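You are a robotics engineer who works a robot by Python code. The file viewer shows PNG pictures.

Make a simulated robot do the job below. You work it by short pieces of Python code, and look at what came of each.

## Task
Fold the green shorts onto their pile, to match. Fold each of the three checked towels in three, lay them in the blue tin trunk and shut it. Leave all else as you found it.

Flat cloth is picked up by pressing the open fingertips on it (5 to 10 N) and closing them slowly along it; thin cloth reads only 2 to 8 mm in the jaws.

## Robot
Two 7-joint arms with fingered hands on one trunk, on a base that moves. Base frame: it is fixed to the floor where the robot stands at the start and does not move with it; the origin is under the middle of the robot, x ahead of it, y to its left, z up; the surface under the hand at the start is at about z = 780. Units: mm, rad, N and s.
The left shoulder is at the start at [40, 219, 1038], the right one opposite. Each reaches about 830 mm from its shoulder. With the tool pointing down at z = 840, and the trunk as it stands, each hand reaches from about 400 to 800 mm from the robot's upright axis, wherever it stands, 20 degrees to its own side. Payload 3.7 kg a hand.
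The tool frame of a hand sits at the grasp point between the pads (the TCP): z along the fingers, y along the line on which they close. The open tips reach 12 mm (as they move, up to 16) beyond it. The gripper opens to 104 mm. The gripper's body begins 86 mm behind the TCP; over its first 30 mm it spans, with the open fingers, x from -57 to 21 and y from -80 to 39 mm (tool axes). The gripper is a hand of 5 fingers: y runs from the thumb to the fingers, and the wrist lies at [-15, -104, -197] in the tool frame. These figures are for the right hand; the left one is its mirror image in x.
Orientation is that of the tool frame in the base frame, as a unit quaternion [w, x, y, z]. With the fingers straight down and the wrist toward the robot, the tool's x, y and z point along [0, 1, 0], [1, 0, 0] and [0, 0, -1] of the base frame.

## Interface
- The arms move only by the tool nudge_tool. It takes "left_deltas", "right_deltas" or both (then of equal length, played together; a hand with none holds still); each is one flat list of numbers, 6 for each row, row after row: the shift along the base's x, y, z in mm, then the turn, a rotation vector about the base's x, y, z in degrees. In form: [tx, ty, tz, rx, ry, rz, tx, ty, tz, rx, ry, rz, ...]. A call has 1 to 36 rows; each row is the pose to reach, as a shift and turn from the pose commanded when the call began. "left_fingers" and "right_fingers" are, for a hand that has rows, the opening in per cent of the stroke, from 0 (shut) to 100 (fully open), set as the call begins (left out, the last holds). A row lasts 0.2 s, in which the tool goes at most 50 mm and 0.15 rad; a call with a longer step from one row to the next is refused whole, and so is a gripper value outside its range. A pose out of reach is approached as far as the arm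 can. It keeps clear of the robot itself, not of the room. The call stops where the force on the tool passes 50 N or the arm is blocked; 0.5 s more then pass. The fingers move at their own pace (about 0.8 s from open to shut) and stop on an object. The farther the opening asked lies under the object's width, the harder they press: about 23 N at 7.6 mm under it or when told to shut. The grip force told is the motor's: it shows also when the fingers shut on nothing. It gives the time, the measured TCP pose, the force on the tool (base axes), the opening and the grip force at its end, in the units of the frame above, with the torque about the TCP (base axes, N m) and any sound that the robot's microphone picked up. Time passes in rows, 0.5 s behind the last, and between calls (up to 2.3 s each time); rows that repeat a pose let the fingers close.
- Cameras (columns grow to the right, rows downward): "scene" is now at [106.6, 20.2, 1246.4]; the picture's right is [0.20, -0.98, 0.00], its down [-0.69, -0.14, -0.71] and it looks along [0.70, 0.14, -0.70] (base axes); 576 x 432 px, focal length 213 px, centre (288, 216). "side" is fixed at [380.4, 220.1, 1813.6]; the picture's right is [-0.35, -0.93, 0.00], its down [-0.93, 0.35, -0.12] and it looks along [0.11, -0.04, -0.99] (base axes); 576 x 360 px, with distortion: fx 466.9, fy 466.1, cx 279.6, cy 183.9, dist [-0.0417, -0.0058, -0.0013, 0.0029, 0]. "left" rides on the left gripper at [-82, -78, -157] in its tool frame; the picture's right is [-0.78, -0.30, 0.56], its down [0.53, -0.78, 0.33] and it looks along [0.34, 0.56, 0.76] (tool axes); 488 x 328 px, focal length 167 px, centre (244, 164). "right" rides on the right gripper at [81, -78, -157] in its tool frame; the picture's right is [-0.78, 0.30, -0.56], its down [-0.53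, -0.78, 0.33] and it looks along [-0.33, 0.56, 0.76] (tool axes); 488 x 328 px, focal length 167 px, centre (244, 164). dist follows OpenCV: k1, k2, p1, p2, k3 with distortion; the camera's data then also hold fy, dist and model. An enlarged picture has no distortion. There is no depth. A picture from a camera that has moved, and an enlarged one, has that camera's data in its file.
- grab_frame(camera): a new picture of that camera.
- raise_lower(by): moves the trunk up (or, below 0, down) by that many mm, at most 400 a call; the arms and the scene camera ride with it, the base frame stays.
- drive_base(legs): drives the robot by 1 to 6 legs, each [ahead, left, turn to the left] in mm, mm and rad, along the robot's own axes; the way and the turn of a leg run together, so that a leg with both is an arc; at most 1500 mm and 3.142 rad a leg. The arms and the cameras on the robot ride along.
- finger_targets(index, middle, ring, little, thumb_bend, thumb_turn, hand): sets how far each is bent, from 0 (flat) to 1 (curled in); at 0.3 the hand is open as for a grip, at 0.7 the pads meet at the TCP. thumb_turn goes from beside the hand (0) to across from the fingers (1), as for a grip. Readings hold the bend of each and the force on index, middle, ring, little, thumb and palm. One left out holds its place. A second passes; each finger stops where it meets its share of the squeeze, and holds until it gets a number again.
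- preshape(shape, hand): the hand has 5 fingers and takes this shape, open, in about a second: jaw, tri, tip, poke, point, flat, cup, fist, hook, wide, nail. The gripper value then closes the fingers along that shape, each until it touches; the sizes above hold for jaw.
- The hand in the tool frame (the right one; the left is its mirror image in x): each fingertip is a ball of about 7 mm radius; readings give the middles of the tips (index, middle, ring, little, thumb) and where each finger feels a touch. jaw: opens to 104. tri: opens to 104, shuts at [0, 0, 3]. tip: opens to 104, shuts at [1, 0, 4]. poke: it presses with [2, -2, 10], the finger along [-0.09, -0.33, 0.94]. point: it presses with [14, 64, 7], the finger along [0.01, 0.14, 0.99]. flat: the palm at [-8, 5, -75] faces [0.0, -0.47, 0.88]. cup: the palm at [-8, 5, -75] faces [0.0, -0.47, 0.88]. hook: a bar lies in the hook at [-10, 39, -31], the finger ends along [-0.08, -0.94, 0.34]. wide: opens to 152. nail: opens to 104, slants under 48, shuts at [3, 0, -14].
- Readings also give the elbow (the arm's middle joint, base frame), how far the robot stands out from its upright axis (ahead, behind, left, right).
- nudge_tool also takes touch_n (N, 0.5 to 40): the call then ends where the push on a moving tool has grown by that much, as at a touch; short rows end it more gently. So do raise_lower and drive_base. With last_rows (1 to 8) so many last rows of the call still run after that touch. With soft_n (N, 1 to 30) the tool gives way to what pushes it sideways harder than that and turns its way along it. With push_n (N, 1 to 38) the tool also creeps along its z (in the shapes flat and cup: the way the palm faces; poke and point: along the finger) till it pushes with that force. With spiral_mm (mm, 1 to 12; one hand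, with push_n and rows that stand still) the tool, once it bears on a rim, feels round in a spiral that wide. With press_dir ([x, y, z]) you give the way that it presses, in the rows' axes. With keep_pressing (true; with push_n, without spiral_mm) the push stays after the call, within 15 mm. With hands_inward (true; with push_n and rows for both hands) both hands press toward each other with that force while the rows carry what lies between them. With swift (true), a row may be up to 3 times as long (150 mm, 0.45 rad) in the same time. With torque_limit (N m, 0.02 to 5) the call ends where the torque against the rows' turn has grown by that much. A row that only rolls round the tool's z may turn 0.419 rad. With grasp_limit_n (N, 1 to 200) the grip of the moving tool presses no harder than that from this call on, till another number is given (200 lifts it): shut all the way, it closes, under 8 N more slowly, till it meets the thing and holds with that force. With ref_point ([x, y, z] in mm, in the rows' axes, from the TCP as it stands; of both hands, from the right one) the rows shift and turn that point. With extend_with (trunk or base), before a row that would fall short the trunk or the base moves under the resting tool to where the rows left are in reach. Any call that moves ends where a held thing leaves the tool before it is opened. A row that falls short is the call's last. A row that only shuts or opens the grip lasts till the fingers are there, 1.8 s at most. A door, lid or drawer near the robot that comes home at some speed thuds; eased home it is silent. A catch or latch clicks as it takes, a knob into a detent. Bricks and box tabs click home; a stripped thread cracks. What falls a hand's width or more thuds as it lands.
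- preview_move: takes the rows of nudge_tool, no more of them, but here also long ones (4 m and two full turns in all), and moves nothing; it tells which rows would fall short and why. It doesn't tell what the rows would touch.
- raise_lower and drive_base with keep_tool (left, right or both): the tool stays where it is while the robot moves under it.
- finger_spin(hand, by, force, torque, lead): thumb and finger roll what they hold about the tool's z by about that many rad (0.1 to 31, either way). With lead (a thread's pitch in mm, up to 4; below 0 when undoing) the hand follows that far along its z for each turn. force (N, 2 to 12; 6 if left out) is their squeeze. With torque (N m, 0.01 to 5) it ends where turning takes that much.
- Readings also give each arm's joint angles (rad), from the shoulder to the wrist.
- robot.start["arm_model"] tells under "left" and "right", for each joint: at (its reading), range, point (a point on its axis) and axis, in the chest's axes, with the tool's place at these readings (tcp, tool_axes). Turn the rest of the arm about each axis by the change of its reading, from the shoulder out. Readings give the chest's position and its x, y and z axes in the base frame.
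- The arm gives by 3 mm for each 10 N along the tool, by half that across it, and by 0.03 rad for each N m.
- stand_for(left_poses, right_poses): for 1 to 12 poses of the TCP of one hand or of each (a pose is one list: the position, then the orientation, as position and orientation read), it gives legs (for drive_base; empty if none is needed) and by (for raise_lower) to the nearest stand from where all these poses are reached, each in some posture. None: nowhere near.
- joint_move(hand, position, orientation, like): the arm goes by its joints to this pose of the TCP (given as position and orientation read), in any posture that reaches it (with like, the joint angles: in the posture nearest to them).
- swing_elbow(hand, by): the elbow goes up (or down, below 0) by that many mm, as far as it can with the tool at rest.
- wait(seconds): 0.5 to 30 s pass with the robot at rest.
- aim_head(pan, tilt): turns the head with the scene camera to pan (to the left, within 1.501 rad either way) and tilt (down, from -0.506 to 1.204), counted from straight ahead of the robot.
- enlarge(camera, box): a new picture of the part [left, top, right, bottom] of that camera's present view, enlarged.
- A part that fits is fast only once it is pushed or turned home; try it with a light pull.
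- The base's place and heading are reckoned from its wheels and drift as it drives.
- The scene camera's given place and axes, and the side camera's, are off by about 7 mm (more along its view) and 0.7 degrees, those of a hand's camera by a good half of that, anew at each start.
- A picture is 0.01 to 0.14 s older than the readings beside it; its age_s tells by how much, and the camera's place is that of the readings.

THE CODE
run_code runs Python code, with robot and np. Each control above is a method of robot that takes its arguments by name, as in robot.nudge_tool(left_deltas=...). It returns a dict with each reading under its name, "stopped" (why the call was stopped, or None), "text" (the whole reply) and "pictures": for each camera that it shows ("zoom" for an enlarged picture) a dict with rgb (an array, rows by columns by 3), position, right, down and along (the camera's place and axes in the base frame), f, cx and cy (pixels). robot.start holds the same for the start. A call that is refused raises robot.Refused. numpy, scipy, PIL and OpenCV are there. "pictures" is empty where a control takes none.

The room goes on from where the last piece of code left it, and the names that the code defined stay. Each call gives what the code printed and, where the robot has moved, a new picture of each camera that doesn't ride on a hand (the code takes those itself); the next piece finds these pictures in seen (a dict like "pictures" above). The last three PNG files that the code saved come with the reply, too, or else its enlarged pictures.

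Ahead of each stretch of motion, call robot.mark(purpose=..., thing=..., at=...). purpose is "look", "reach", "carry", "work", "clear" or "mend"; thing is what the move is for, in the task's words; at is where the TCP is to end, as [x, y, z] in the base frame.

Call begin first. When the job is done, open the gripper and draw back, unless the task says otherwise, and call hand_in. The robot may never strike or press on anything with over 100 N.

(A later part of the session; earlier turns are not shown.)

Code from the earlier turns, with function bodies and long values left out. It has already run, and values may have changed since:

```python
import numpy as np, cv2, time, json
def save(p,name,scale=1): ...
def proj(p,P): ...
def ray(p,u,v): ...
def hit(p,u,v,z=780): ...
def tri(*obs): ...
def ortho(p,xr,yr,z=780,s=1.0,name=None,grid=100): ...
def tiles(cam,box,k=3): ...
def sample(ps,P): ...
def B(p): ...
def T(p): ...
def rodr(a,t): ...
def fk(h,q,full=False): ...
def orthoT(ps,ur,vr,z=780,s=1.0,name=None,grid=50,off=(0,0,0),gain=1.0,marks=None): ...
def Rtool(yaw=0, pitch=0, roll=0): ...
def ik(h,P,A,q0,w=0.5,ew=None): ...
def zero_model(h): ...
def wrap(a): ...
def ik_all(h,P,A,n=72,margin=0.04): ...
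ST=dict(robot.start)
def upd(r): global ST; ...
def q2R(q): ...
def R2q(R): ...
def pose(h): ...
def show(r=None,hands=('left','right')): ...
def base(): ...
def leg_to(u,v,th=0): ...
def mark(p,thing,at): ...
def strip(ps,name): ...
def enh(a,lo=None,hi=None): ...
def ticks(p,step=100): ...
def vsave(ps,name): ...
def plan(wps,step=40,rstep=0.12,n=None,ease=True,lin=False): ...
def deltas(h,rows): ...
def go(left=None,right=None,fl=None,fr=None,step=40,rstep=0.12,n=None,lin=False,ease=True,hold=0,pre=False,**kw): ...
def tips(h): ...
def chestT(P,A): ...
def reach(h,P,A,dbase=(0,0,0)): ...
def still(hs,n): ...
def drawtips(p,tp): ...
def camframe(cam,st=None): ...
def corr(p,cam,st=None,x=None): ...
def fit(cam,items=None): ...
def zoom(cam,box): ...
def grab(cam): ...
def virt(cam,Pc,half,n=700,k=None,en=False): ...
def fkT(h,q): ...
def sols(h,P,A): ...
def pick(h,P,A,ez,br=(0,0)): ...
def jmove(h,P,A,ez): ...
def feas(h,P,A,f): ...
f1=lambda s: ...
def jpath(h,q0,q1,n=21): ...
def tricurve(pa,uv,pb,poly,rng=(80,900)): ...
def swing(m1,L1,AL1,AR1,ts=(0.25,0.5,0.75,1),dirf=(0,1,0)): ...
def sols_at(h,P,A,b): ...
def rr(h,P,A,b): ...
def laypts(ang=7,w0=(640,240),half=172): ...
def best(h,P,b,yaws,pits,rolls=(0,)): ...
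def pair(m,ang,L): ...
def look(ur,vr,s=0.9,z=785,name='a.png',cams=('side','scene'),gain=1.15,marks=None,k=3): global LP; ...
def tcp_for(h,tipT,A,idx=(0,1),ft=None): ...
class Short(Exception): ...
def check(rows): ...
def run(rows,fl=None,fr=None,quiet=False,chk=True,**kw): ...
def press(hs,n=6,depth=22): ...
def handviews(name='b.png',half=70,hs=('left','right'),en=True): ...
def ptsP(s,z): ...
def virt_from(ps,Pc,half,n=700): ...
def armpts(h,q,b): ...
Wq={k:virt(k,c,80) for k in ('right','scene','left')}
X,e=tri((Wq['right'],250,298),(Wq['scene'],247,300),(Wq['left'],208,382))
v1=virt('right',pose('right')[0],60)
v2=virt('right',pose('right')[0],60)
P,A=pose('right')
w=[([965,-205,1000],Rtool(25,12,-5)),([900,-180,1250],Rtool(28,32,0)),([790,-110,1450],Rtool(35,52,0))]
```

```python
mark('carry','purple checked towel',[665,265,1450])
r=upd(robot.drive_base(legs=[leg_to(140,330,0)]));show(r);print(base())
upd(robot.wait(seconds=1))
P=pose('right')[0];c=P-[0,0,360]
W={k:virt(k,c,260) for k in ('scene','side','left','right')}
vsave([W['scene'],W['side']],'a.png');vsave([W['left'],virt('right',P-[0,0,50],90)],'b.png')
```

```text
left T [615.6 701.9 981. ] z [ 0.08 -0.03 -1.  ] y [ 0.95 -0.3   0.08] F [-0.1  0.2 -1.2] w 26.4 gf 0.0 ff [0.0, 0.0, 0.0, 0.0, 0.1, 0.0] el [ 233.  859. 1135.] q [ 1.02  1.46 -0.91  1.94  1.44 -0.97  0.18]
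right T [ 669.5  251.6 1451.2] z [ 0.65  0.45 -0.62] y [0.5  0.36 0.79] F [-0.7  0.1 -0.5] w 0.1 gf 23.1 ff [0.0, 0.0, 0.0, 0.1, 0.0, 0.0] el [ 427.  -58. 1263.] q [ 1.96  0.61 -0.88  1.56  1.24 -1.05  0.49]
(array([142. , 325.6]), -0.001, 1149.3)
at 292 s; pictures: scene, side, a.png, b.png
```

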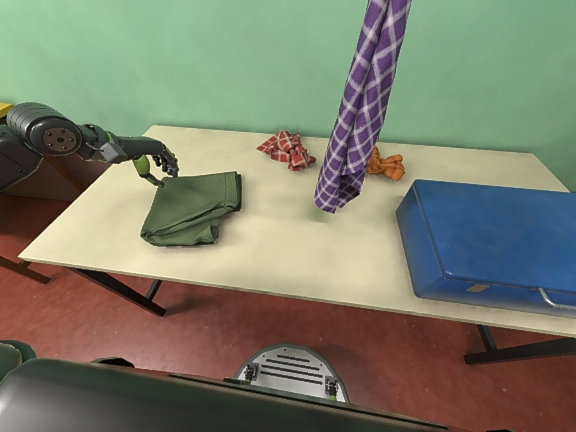

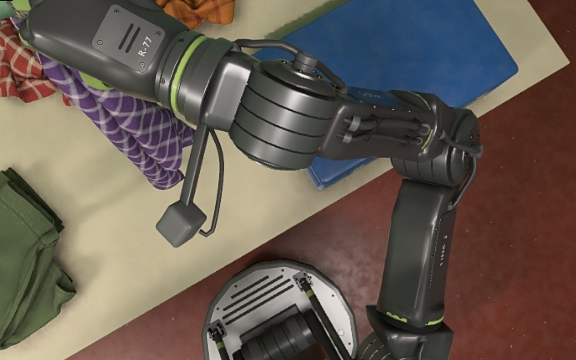

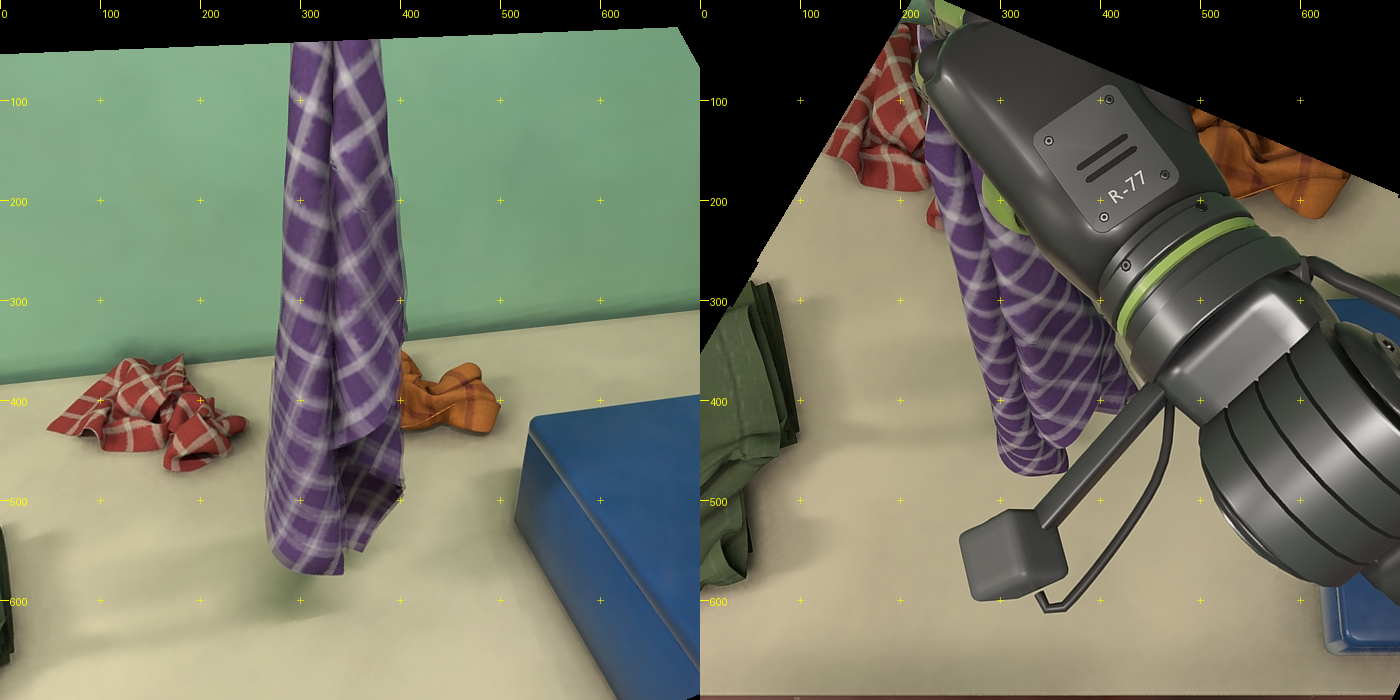

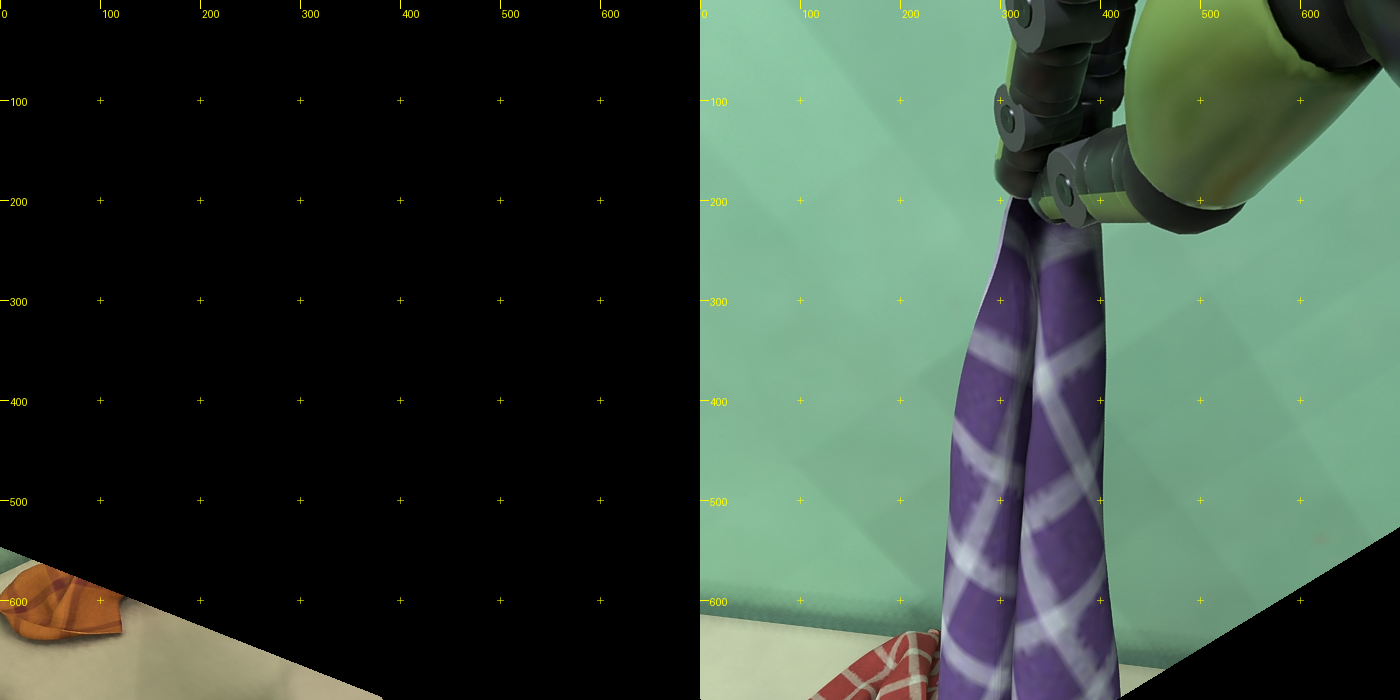

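```python
upd(robot.wait(seconds=3))
P=pose('right')[0]
W1=virt('scene',P-[0,0,500],130);W2=virt('scene',P-[0,0,290],130)
vsave([W1,W2],'a.png');vsave([virt('side',P-[0,0,450],150),virt('right',P-[0,0,200],200)],'b.png')
for uv in ((350,350),): print(T(hit(W1,*uv,900)))
```

```text
[724.69949181 239.74426747 900.        ]
at 295 s; pictures: scene, side, a.png, b.png
```

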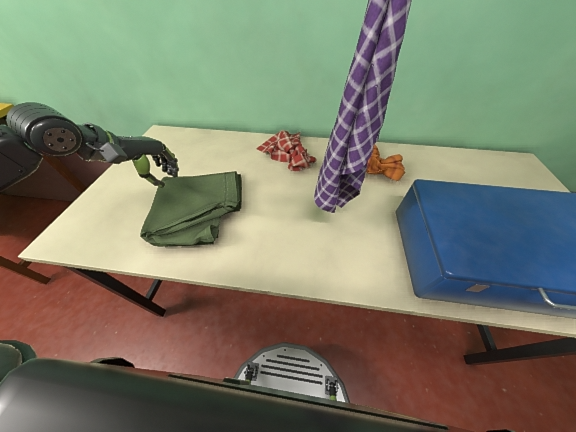

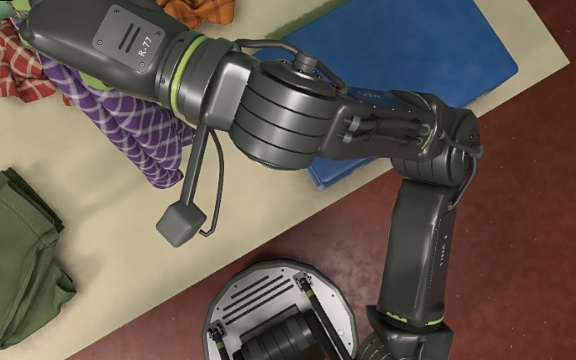

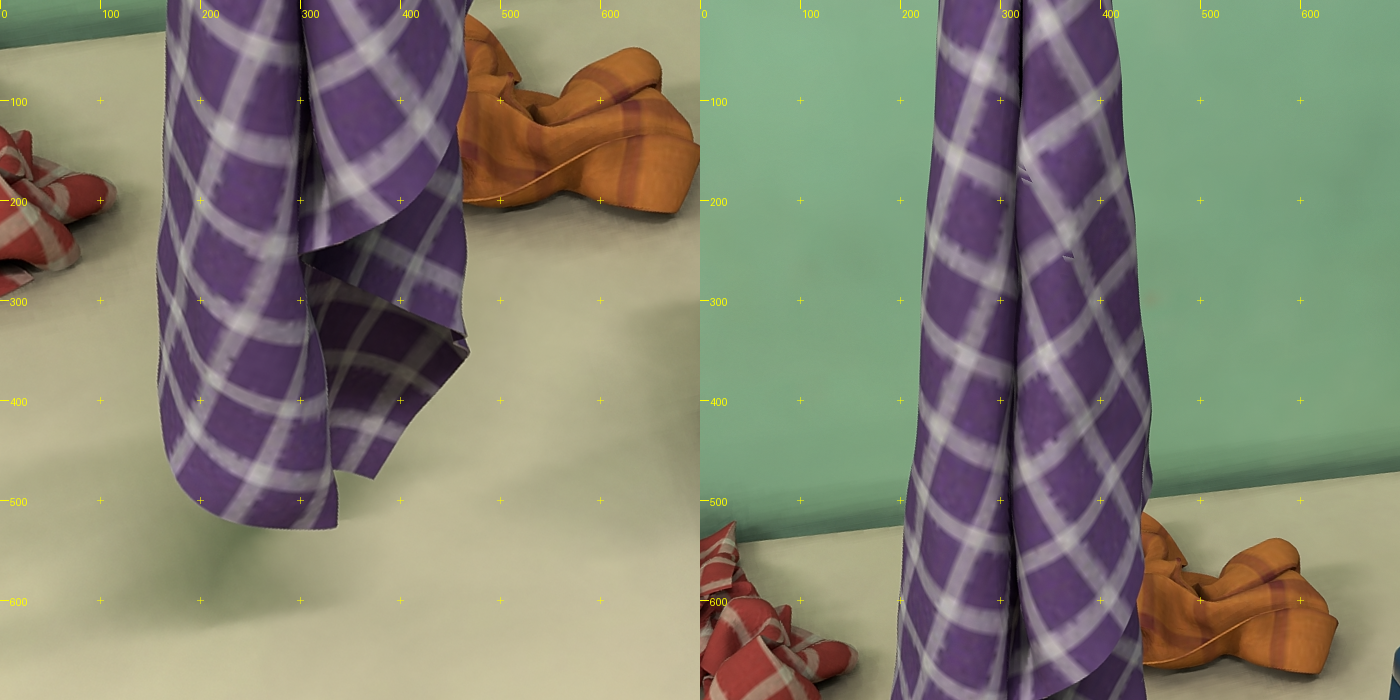

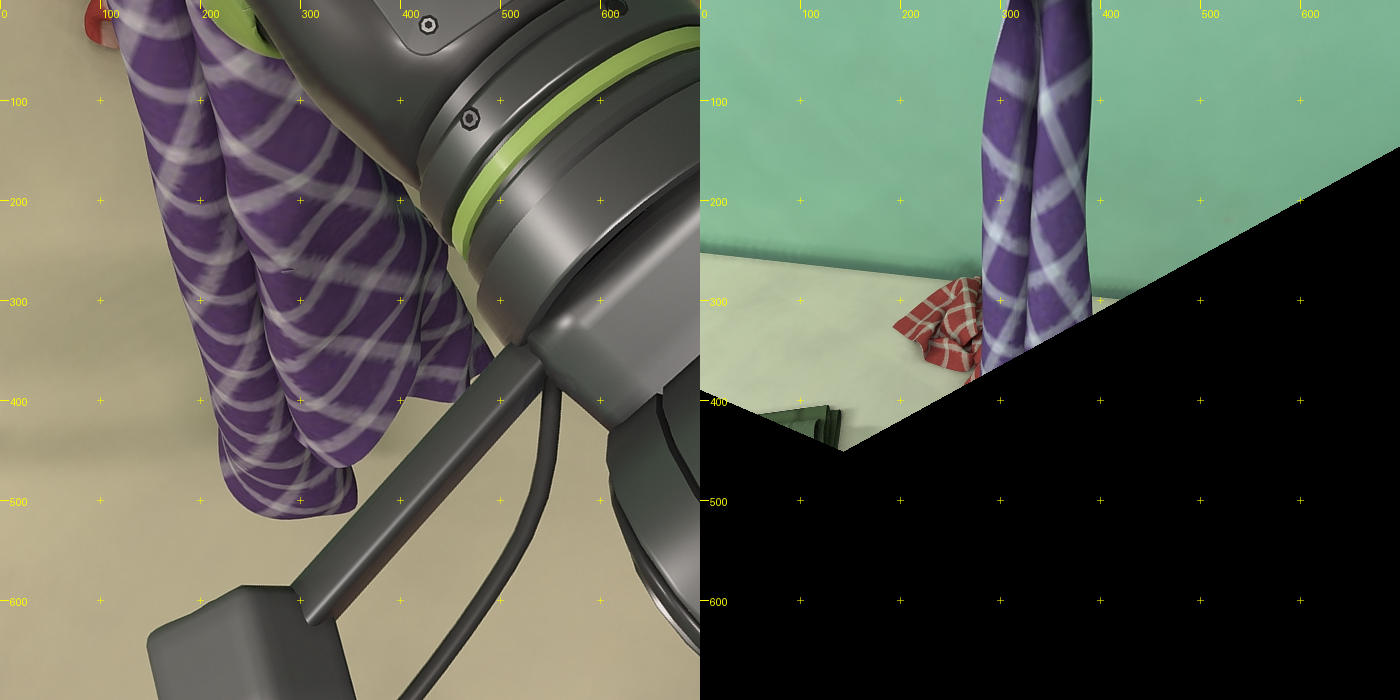

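```python
wr=[([620,270,1435],Rtool(80,54)),([555,285,1415],Rtool(122,55))]
wl=[([630,620,1050],Rtool(-22,5,-35)),([640,520,1085],Rtool(-28,5,-65))]
mark('reach','purple checked towel',wl[-1][0])
r=go(left=wl,right=wr,fl=36,step=25,rstep=0.1)
upd(robot.wait(seconds=2.5))
P=pose('right')[0];c=P-[0,0,380]
W={k:virt(k,c,230) for k in ('scene','side','left')}
vsave([W['scene'],W['left']],'a.png');vsave([W['side']],'b.png')
```

```text
left T [ 639.   518.8 1083.8] z [-0.34 -0.84 -0.42] y [ 0.92 -0.4   0.04] F [-0.9  0.7 -0.5] w 37.3 gf 0.0 ff [0.0, 0.0, 0.0, 0.0, 0.1, 0.0] el [ 340.  815. 1072.] q [ 1.03  1.04 -0.78  1.55  2.3  -1.09  0.24]
right T [ 553.1  284.2 1414.1] z [-0.43  0.69 -0.58] y [-0.31  0.49  0.82] F [-0.2  0.1 -1.2] w 0.1 gf 23.9 ff [0.0, 0.1, 0.0, 0.1, 0.0, 0.0] el [ 490.   64. 1224.] q [ 1.76  0.16 -0.4   0.79  2.44 -1.73 -0.65]
at 304 s; pictures: scene, side, a.png, b.png
```

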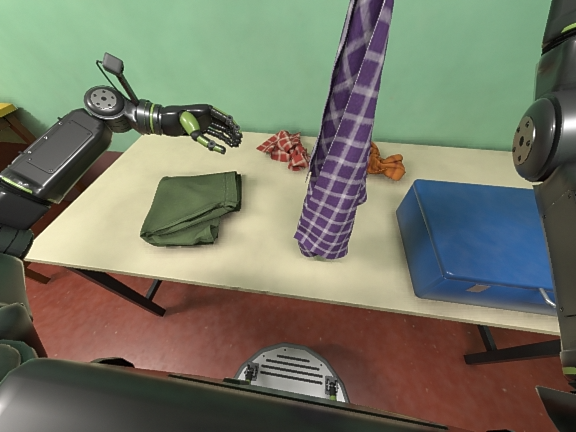

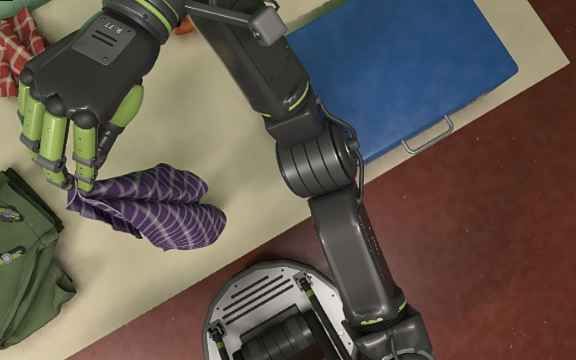

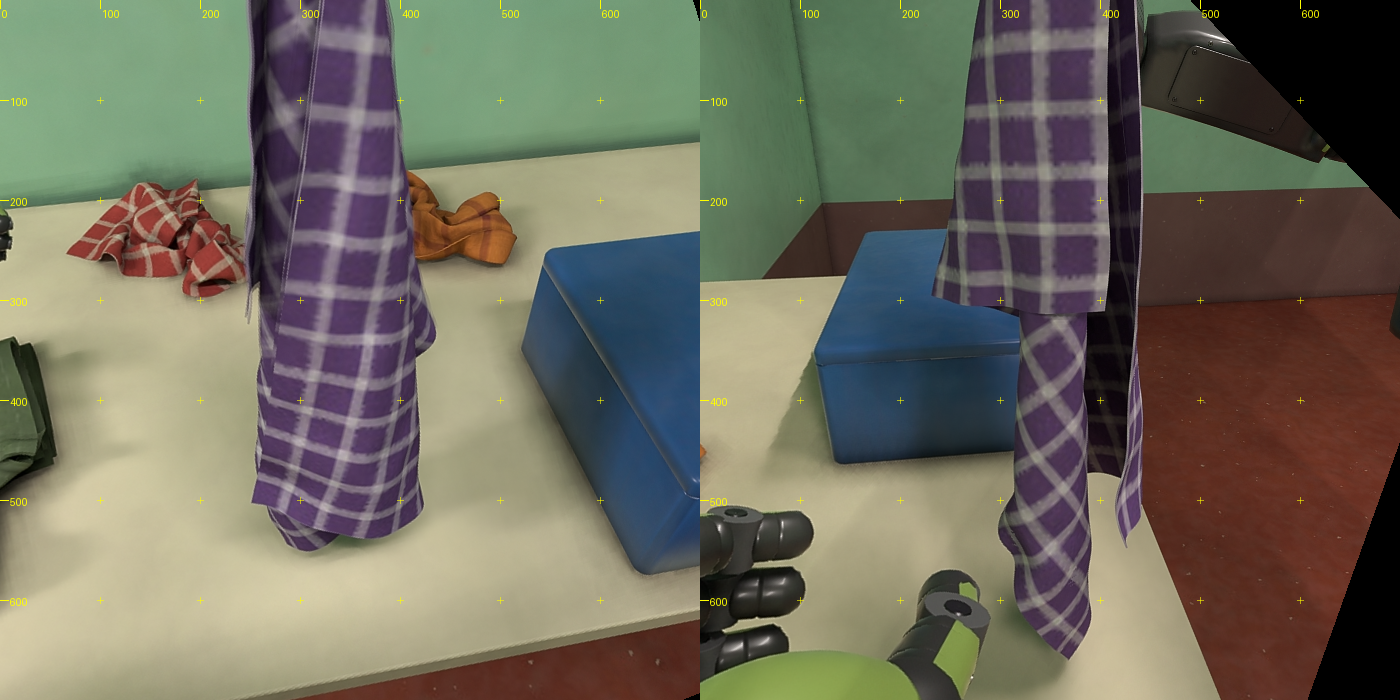

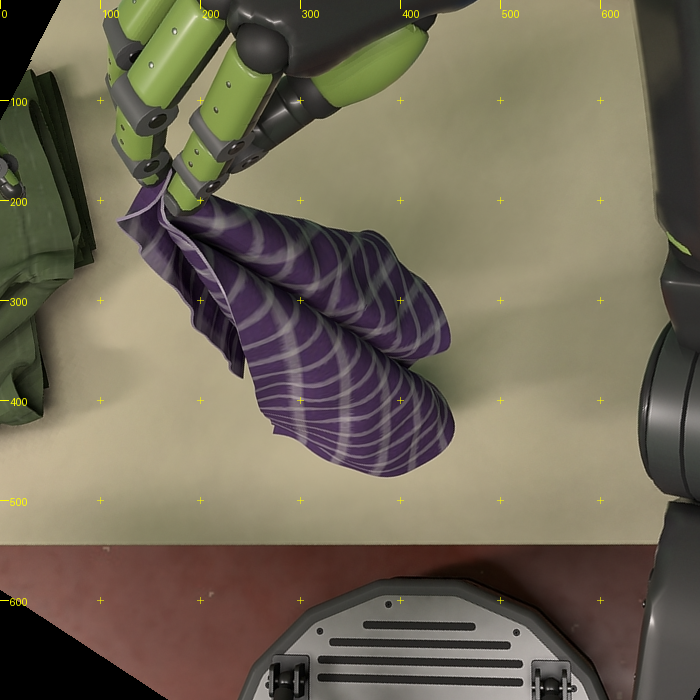

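```python
W={k:virt(k,c,230) for k in ('scene','side','left')}
PA=pose('right')[0]
def tr(W,**o):
    X,e=tri(*[(W[k],*v) for k,v in o.items()]);X=T(X);print(X.round(),e,'from hand',np.linalg.norm(X-PA).round());return X
Bp=tr(W,left=(404,311),scene=(247,322),side=(241,377))
Dp=tr(W,left=(427,546),scene=(252,502),side=(273,434))
Z={k:virt(k,Bp+[15,0,15],70) for k in ('scene','side','left')}
vsave([Z['scene'],Z['left']],'a.png');vsave([Z['side'],W['left']],'b.png')
```

```text
[ 531.  346. 1087.] [1.2, 2.4, 2.8] from hand 334.0
[513. 361. 932.] [1.7, 2.5, 3.6] from hand 490.0
at 304 s; pictures: a.png, b.png
```

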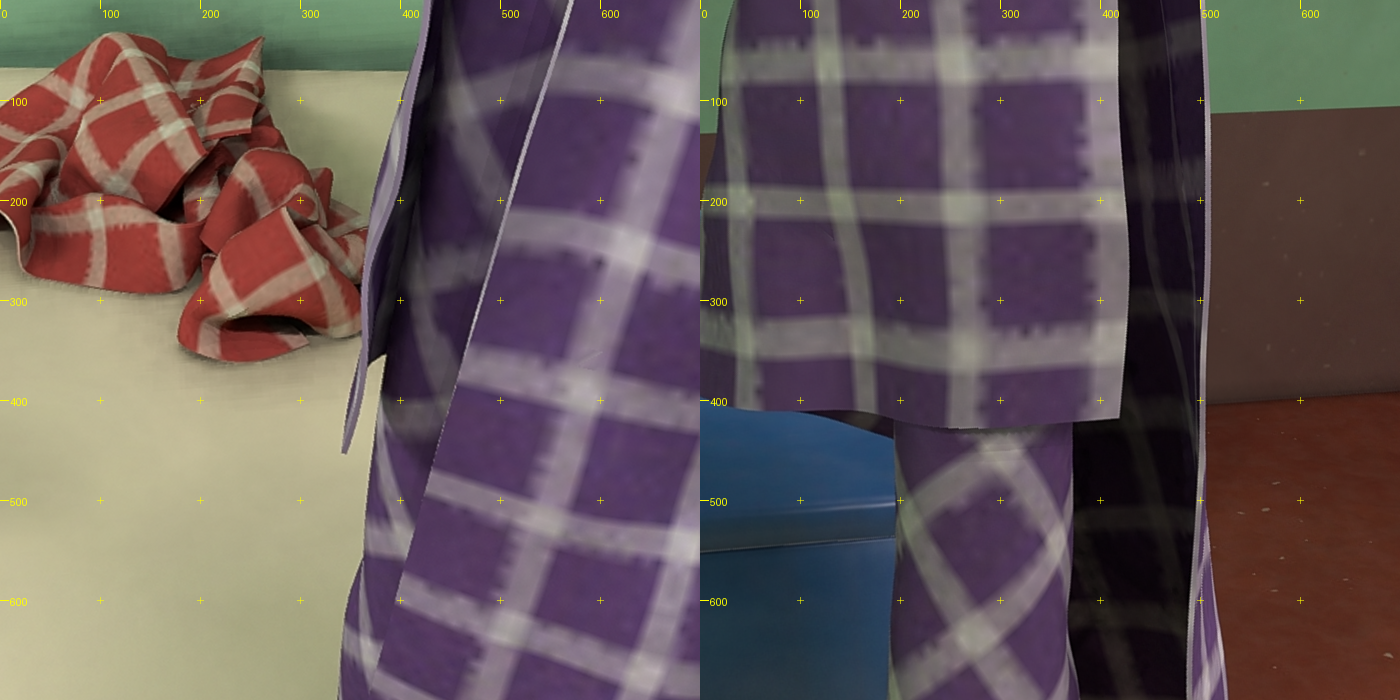

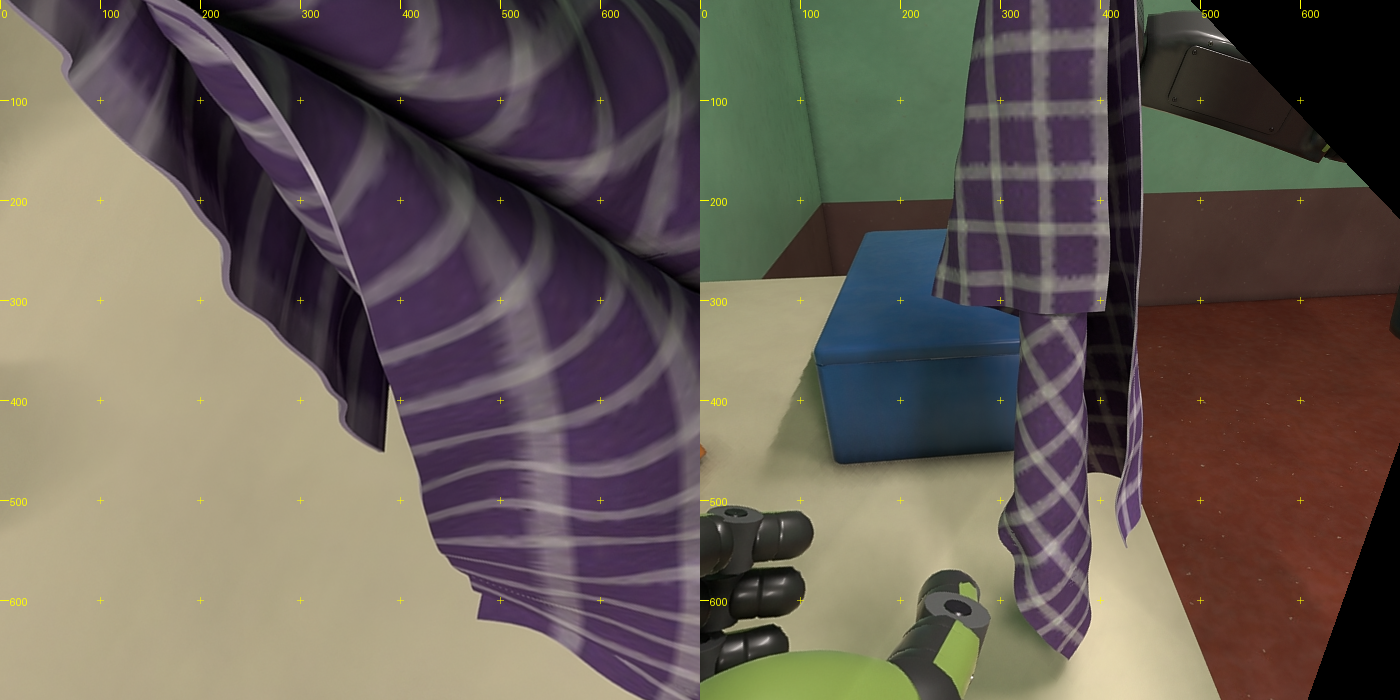

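```python
wr=[([635,275,1415],Rtool(90,55))]
wl=[([570,440,1105],Rtool(25,0,-75))]
print(reach('left',[660,330,1105],Rtool(28,0,-75)))
r=go(left=wl,right=wr,fl=32,step=16,rstep=0.09)
upd(robot.wait(seconds=2))
PA=pose('right')[0];c=PA+[15,55,-315]
Z={k:virt(k,c,80) for k in ('scene','side','left')}
vsave([Z['scene'],Z['left']],'a.png');vsave([Z['side']],'b.png')
```

```text
(27, 881, 1347)
Traceback (most recent call last):
  File "code95", line 5, in <module>
    r=go(left=wl,right=wr,fl=32,step=16,rstep=0.09)
  File "code14", line 51, in go
    return run(rows,fl,fr,**kw)
  File "code57", line 9, in run
    if chk: check(rows)
            ~~~~~^^^^^^
  File "code57", line 6, in check
    if 'every row is in reach' not in t: raise Short(t)
                                         ^^^^^^^^^^^^^^
Short: left hand would fall short: row 11, 12 (row 11: joint 4 at its end (1 is at the shoulder); short by 6.0 mm and 0.035 rad; the last pose is in reach with the trunk moved by -100.0 mm; with extend_with the robot looks for a place from which the rows are in reach)
at 304 s; pictures: scene, side
```

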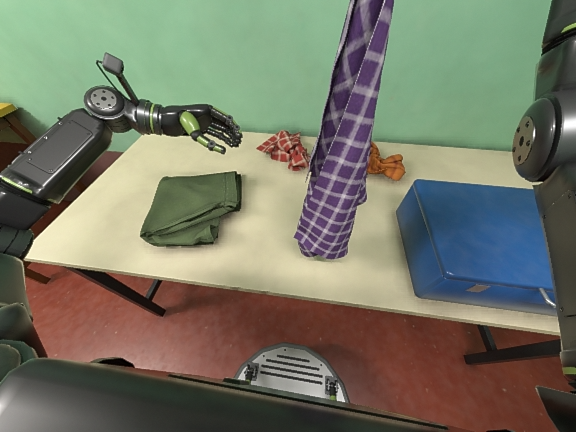

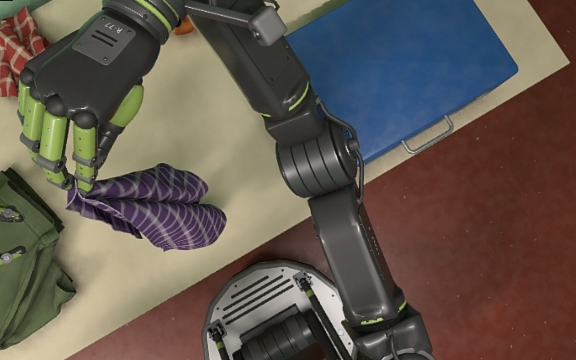

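```python
wr=[([660,265,1415],Rtool(80,55))]
wl=[([630,430,1105],Rtool(12,0,-72))]
r=go(left=wl,right=wr,fl=32,step=16,rstep=0.09)
upd(robot.wait(seconds=2))
PA=pose('right')[0];c=PA+[25,55,-315]
Z={k:virt(k,c,80) for k in ('scene','side','left')}
vsave([Z['scene'],Z['left']],'a.png');vsave([Z['side']],'b.png')
```

```text
left T [ 630.7  430.7 1106.4] z [ 0.2  -0.93 -0.31] y [ 0.98  0.21 -0.  ] F [ 0.5 -0.1 -0.3] w 34.3 gf 0.0 ff [0.0, 0.0, 0.1, 0.0, 0.0, 0.1] el [ 317.  828. 1092.] q [ 1.09  1.15 -0.99  2.23  0.89 -0.57  1.99]
right T [ 660.7  264.5 1415.2] z [ 0.14  0.81 -0.57] y [0.09 0.56 0.82] F [ 0.9  0.7 -0.7] w 0.1 gf 23.4 ff [0.0, 0.1, 0.1, 0.0, 0.0, 0.1] el [ 473.  -13. 1207.] q [ 1.7   0.42 -0.53  1.09  2.06 -1.23 -0.52]
at 313 s; pictures: scene, side, a.png, b.png
```

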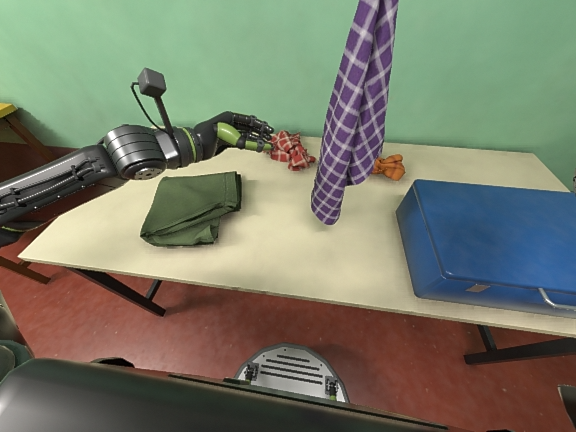

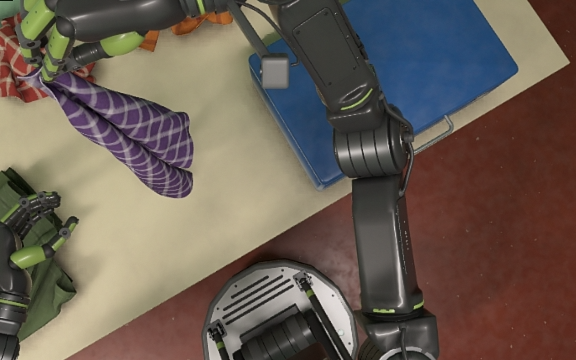

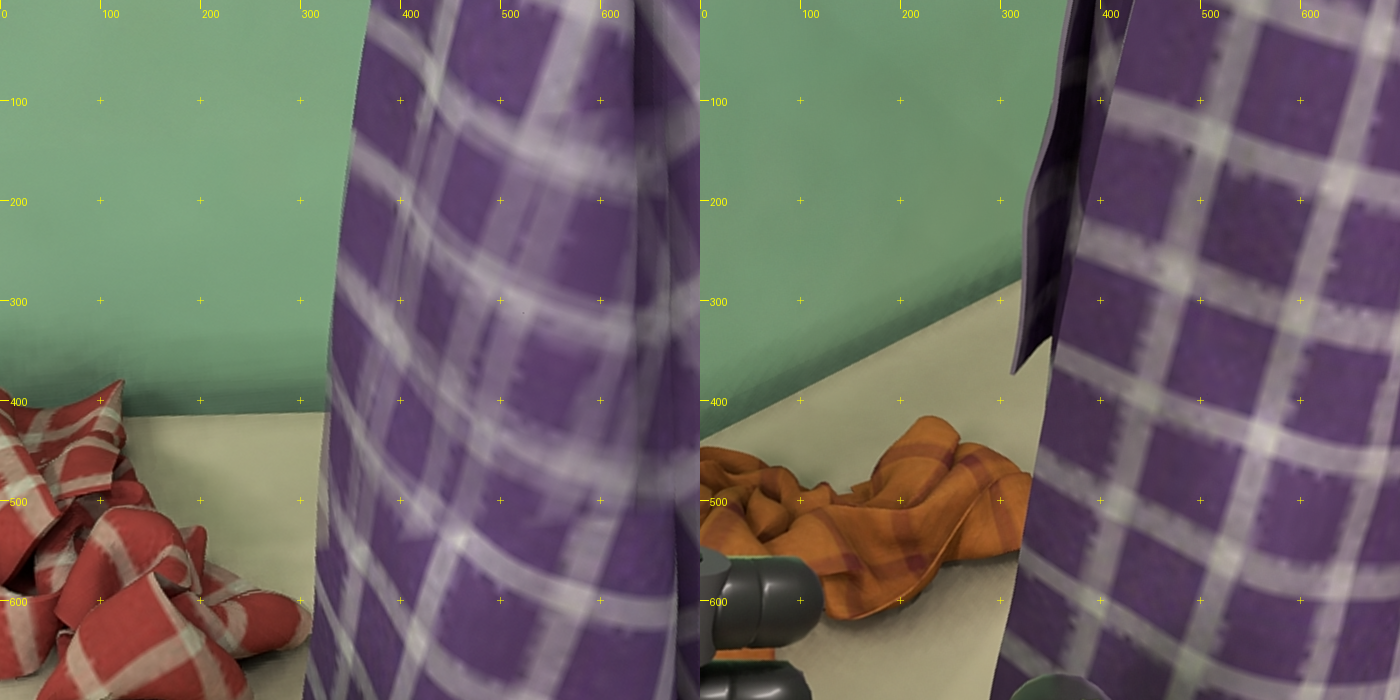

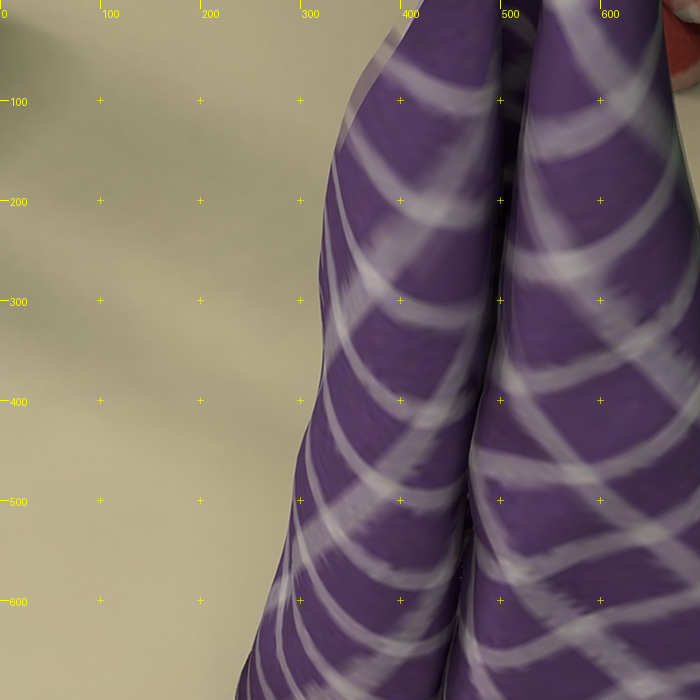

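```python
import inspect
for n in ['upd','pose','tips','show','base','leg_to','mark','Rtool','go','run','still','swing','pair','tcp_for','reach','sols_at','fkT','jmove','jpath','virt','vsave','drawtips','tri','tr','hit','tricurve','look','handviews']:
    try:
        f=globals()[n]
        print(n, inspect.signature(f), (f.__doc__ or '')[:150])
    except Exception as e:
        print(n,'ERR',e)
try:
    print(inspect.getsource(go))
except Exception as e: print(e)
print(pose('left'),pose('right'))
print(list(Z.keys()))
```

```text
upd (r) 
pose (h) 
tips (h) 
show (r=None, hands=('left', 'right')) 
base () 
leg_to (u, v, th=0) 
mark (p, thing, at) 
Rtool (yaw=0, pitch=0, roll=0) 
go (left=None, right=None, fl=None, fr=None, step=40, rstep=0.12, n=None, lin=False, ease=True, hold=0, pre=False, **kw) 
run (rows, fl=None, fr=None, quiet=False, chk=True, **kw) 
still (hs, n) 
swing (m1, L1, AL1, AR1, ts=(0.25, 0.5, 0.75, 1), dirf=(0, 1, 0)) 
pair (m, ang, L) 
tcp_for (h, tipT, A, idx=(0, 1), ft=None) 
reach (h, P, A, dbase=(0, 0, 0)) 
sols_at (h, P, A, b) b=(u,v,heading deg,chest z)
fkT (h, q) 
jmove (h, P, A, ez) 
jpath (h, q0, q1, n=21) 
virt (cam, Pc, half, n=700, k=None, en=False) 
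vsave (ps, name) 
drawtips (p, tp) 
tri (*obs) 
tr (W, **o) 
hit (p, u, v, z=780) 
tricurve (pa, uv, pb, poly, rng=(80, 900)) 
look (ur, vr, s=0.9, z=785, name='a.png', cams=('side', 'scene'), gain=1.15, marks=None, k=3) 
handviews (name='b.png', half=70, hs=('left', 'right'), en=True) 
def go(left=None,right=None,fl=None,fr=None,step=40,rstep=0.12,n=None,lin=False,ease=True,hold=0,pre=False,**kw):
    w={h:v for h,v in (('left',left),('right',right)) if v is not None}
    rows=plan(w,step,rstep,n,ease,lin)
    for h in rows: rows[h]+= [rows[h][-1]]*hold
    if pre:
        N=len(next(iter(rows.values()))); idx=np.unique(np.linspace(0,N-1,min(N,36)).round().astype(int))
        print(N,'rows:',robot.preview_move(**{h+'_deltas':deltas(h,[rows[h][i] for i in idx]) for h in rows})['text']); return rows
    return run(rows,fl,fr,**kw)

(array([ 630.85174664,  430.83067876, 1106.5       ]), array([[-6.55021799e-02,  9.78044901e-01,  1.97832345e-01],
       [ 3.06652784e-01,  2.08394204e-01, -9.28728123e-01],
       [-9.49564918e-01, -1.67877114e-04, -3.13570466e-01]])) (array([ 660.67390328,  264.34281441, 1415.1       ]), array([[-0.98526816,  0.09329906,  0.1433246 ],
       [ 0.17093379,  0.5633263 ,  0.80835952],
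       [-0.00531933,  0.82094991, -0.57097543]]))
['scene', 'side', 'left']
at 313 s; pictures: none, as the robot has not moved
```

```python
from PIL import Image
ims=[]
for c in ['scene','side','left','right']:
    r=robot.grab_frame(c); p=r['pictures'][c]
    ims.append(Image.fromarray(p['rgb']).resize((p['rgb'].shape[1]*3//2,p['rgb'].shape[0]*3//2),Image.LANCZOS))
W=Image.new('RGB',(1728,648+492))
W.paste(ims[0],(0,0));W.paste(ims[1],(864,0));W.paste(ims[2],(0,648));W.paste(ims[3],(864,648))
W.save('a.png')
```

```text
Traceback (most recent call last):
  File "code99", line 5, in <module>
    r=robot.grab_frame(c); p=r['pictures'][c]
TypeError: Robot.__getattr__.<locals>.call() takes 0 positional arguments but 1 was given
at 313 s; pictures: none, as the robot has not moved
```

```python
from PIL import Image
def allcams(name='a.png'):
    ims=[]
    for c in ['scene','side','left','right']:
        r=robot.grab_frame(camera=c); p=r['pictures'][c]
        ims.append(Image.fromarray(np.asarray(p['rgb']).astype(np.uint8)).resize((p['rgb'].shape[1]*3//2,p['rgb'].shape[0]*3//2),Image.LANCZOS))
    W_=Image.new('RGB',(1728,648+492))
    W_.paste(ims[0],(0,0));W_.paste(ims[1],(864,0));W_.paste(ims[2],(0,648));W_.paste(ims[3],(864,648))
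    W_.save(name)
allcams()
Z={c:virt(c,np.array([686,320,1180.]),260) for c in ['scene','side','left']}
vsave(list(Z.values()),'b.png')
```

```text
at 313 s; pictures: a.png
```

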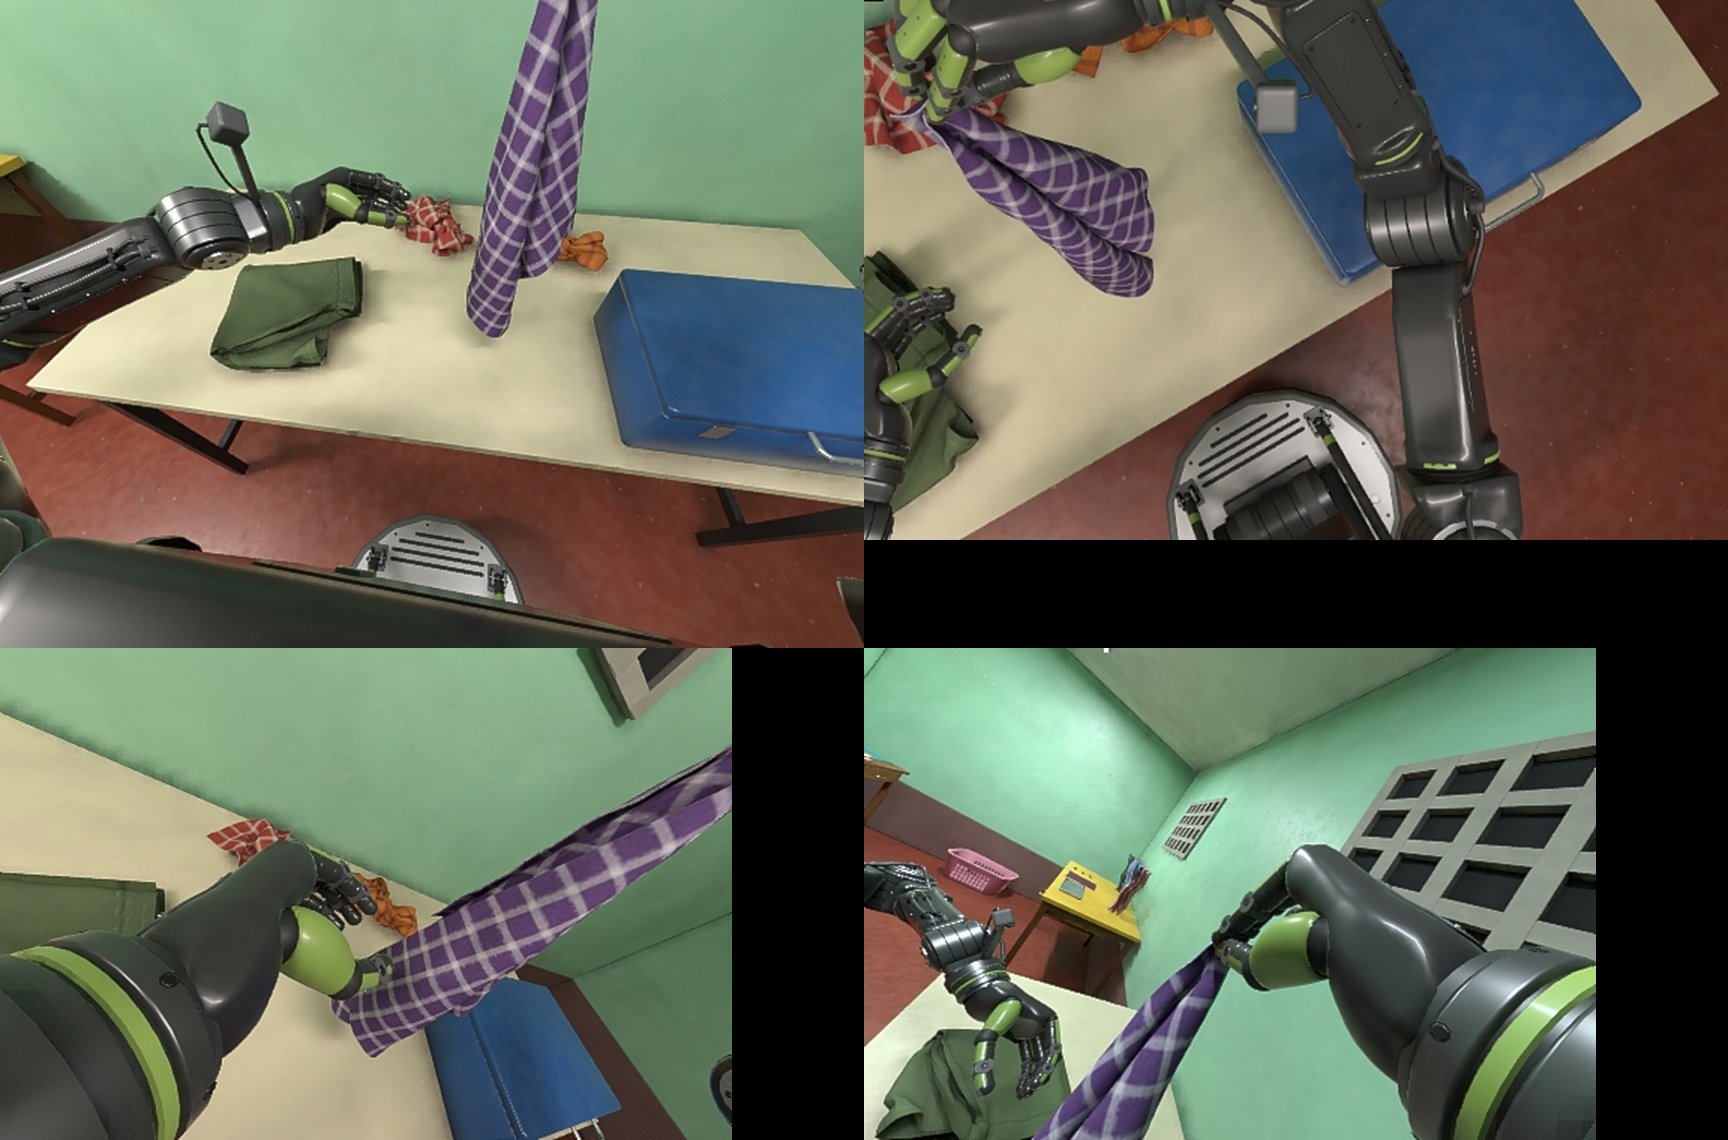

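```python
vsave(list(Z.values()),'b.png')
```

```text
at 313 s; pictures: none, as the robot has not moved
```

```python
import os
print(os.getcwd(), [(f,os.path.getsize(f)) for f in os.listdir('.') if f.endswith('.png')])
Z={c:virt(c,np.array([686,320,1150.]),200,n=600) for c in ['scene','side','left']}
vsave(list(Z.values()),'c.png')
```

```text
/workdir/runs/start0 [('tk2.png', 467860), ('o_scene.png', 756583), ('a.png', 1949467), ('c.png', 697181), ('tk.png', 461152), ('hands.png', 761821), ('o_side.png', 643691), ('b.png', 1191878)]
at 313 s; pictures: c.png
```

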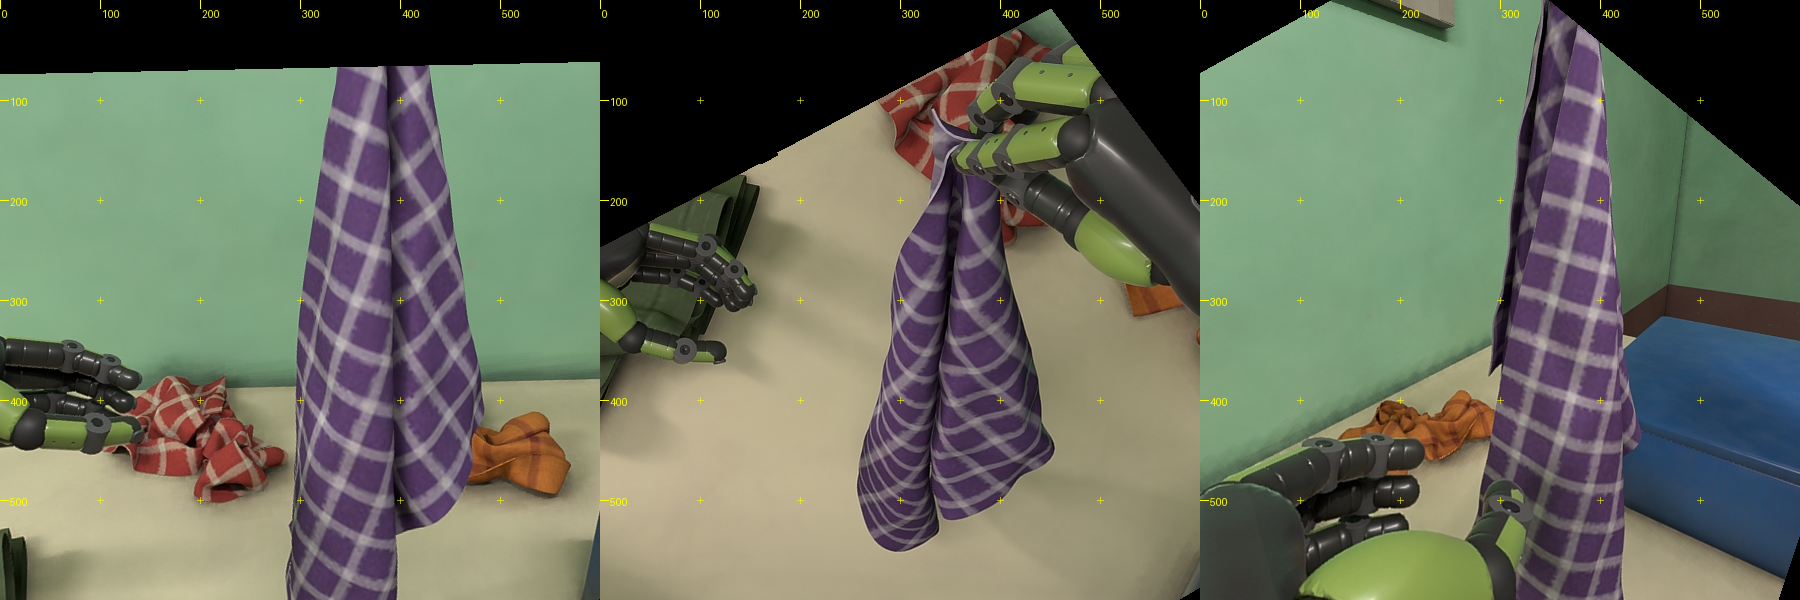

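```python
PA=pose('right')[0]
o,d=ray(Z['left'],293,376);o=T(o);d=T(d);print(o.round(),d.round(3))
for t in range(250,420,15):
    X=o+t*d;print(t,X.round(),np.linalg.norm(X-PA).round(), proj(Z['scene'],B(X)).round(), proj(Z['side'],B(X)).round())
p=grab('right');print(T(p['position']).round(),proj(p,B([700,290,1090])))
V1=virt('left',np.array([700,290,1120.]),70,n=600,en=True);V2=virt('right',np.array([680,270,1280.]),150,n=600,en=True);V3=virt('left',np.array([680,270,1280.]),120,n=600,en=True)
vsave([V1,V2,V3],'c.png')
```

```text
[ 526.  536. 1228.] [ 0.545 -0.71  -0.446]
250 [ 662.  359. 1117.] 313.0 [242. 362.] [234. 321.]
265 [ 670.  348. 1110.] 316.0 [259. 365.] [254. 323.]
280 [ 679.  338. 1104.] 321.0 [275. 367.] [273. 325.]
295 [ 687.  327. 1097.] 325.0 [290. 369.] [292. 327.]
310 [ 695.  316. 1090.] 331.0 [305. 372.] [311. 329.]
325 [ 703.  306. 1084.] 337.0 [319. 374.] [329. 330.]
340 [ 711.  295. 1077.] 343.0 [332. 376.] [347. 332.]
355 [ 720.  284. 1070.] 351.0 [345. 378.] [365. 334.]
370 [ 728.  274. 1063.] 358.0 [358. 380.] [382. 336.]
385 [ 736.  263. 1057.] 366.0 [370. 382.] [400. 338.]
400 [ 744.  252. 1050.] 375.0 [381. 384.] [417. 340.]
415 [ 752.  242. 1043.] 383.0 [392. 385.] [433. 341.]
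[ 551.  111. 1440.] [118.28960776 405.10924684]
at 313 s; pictures: c.png
```

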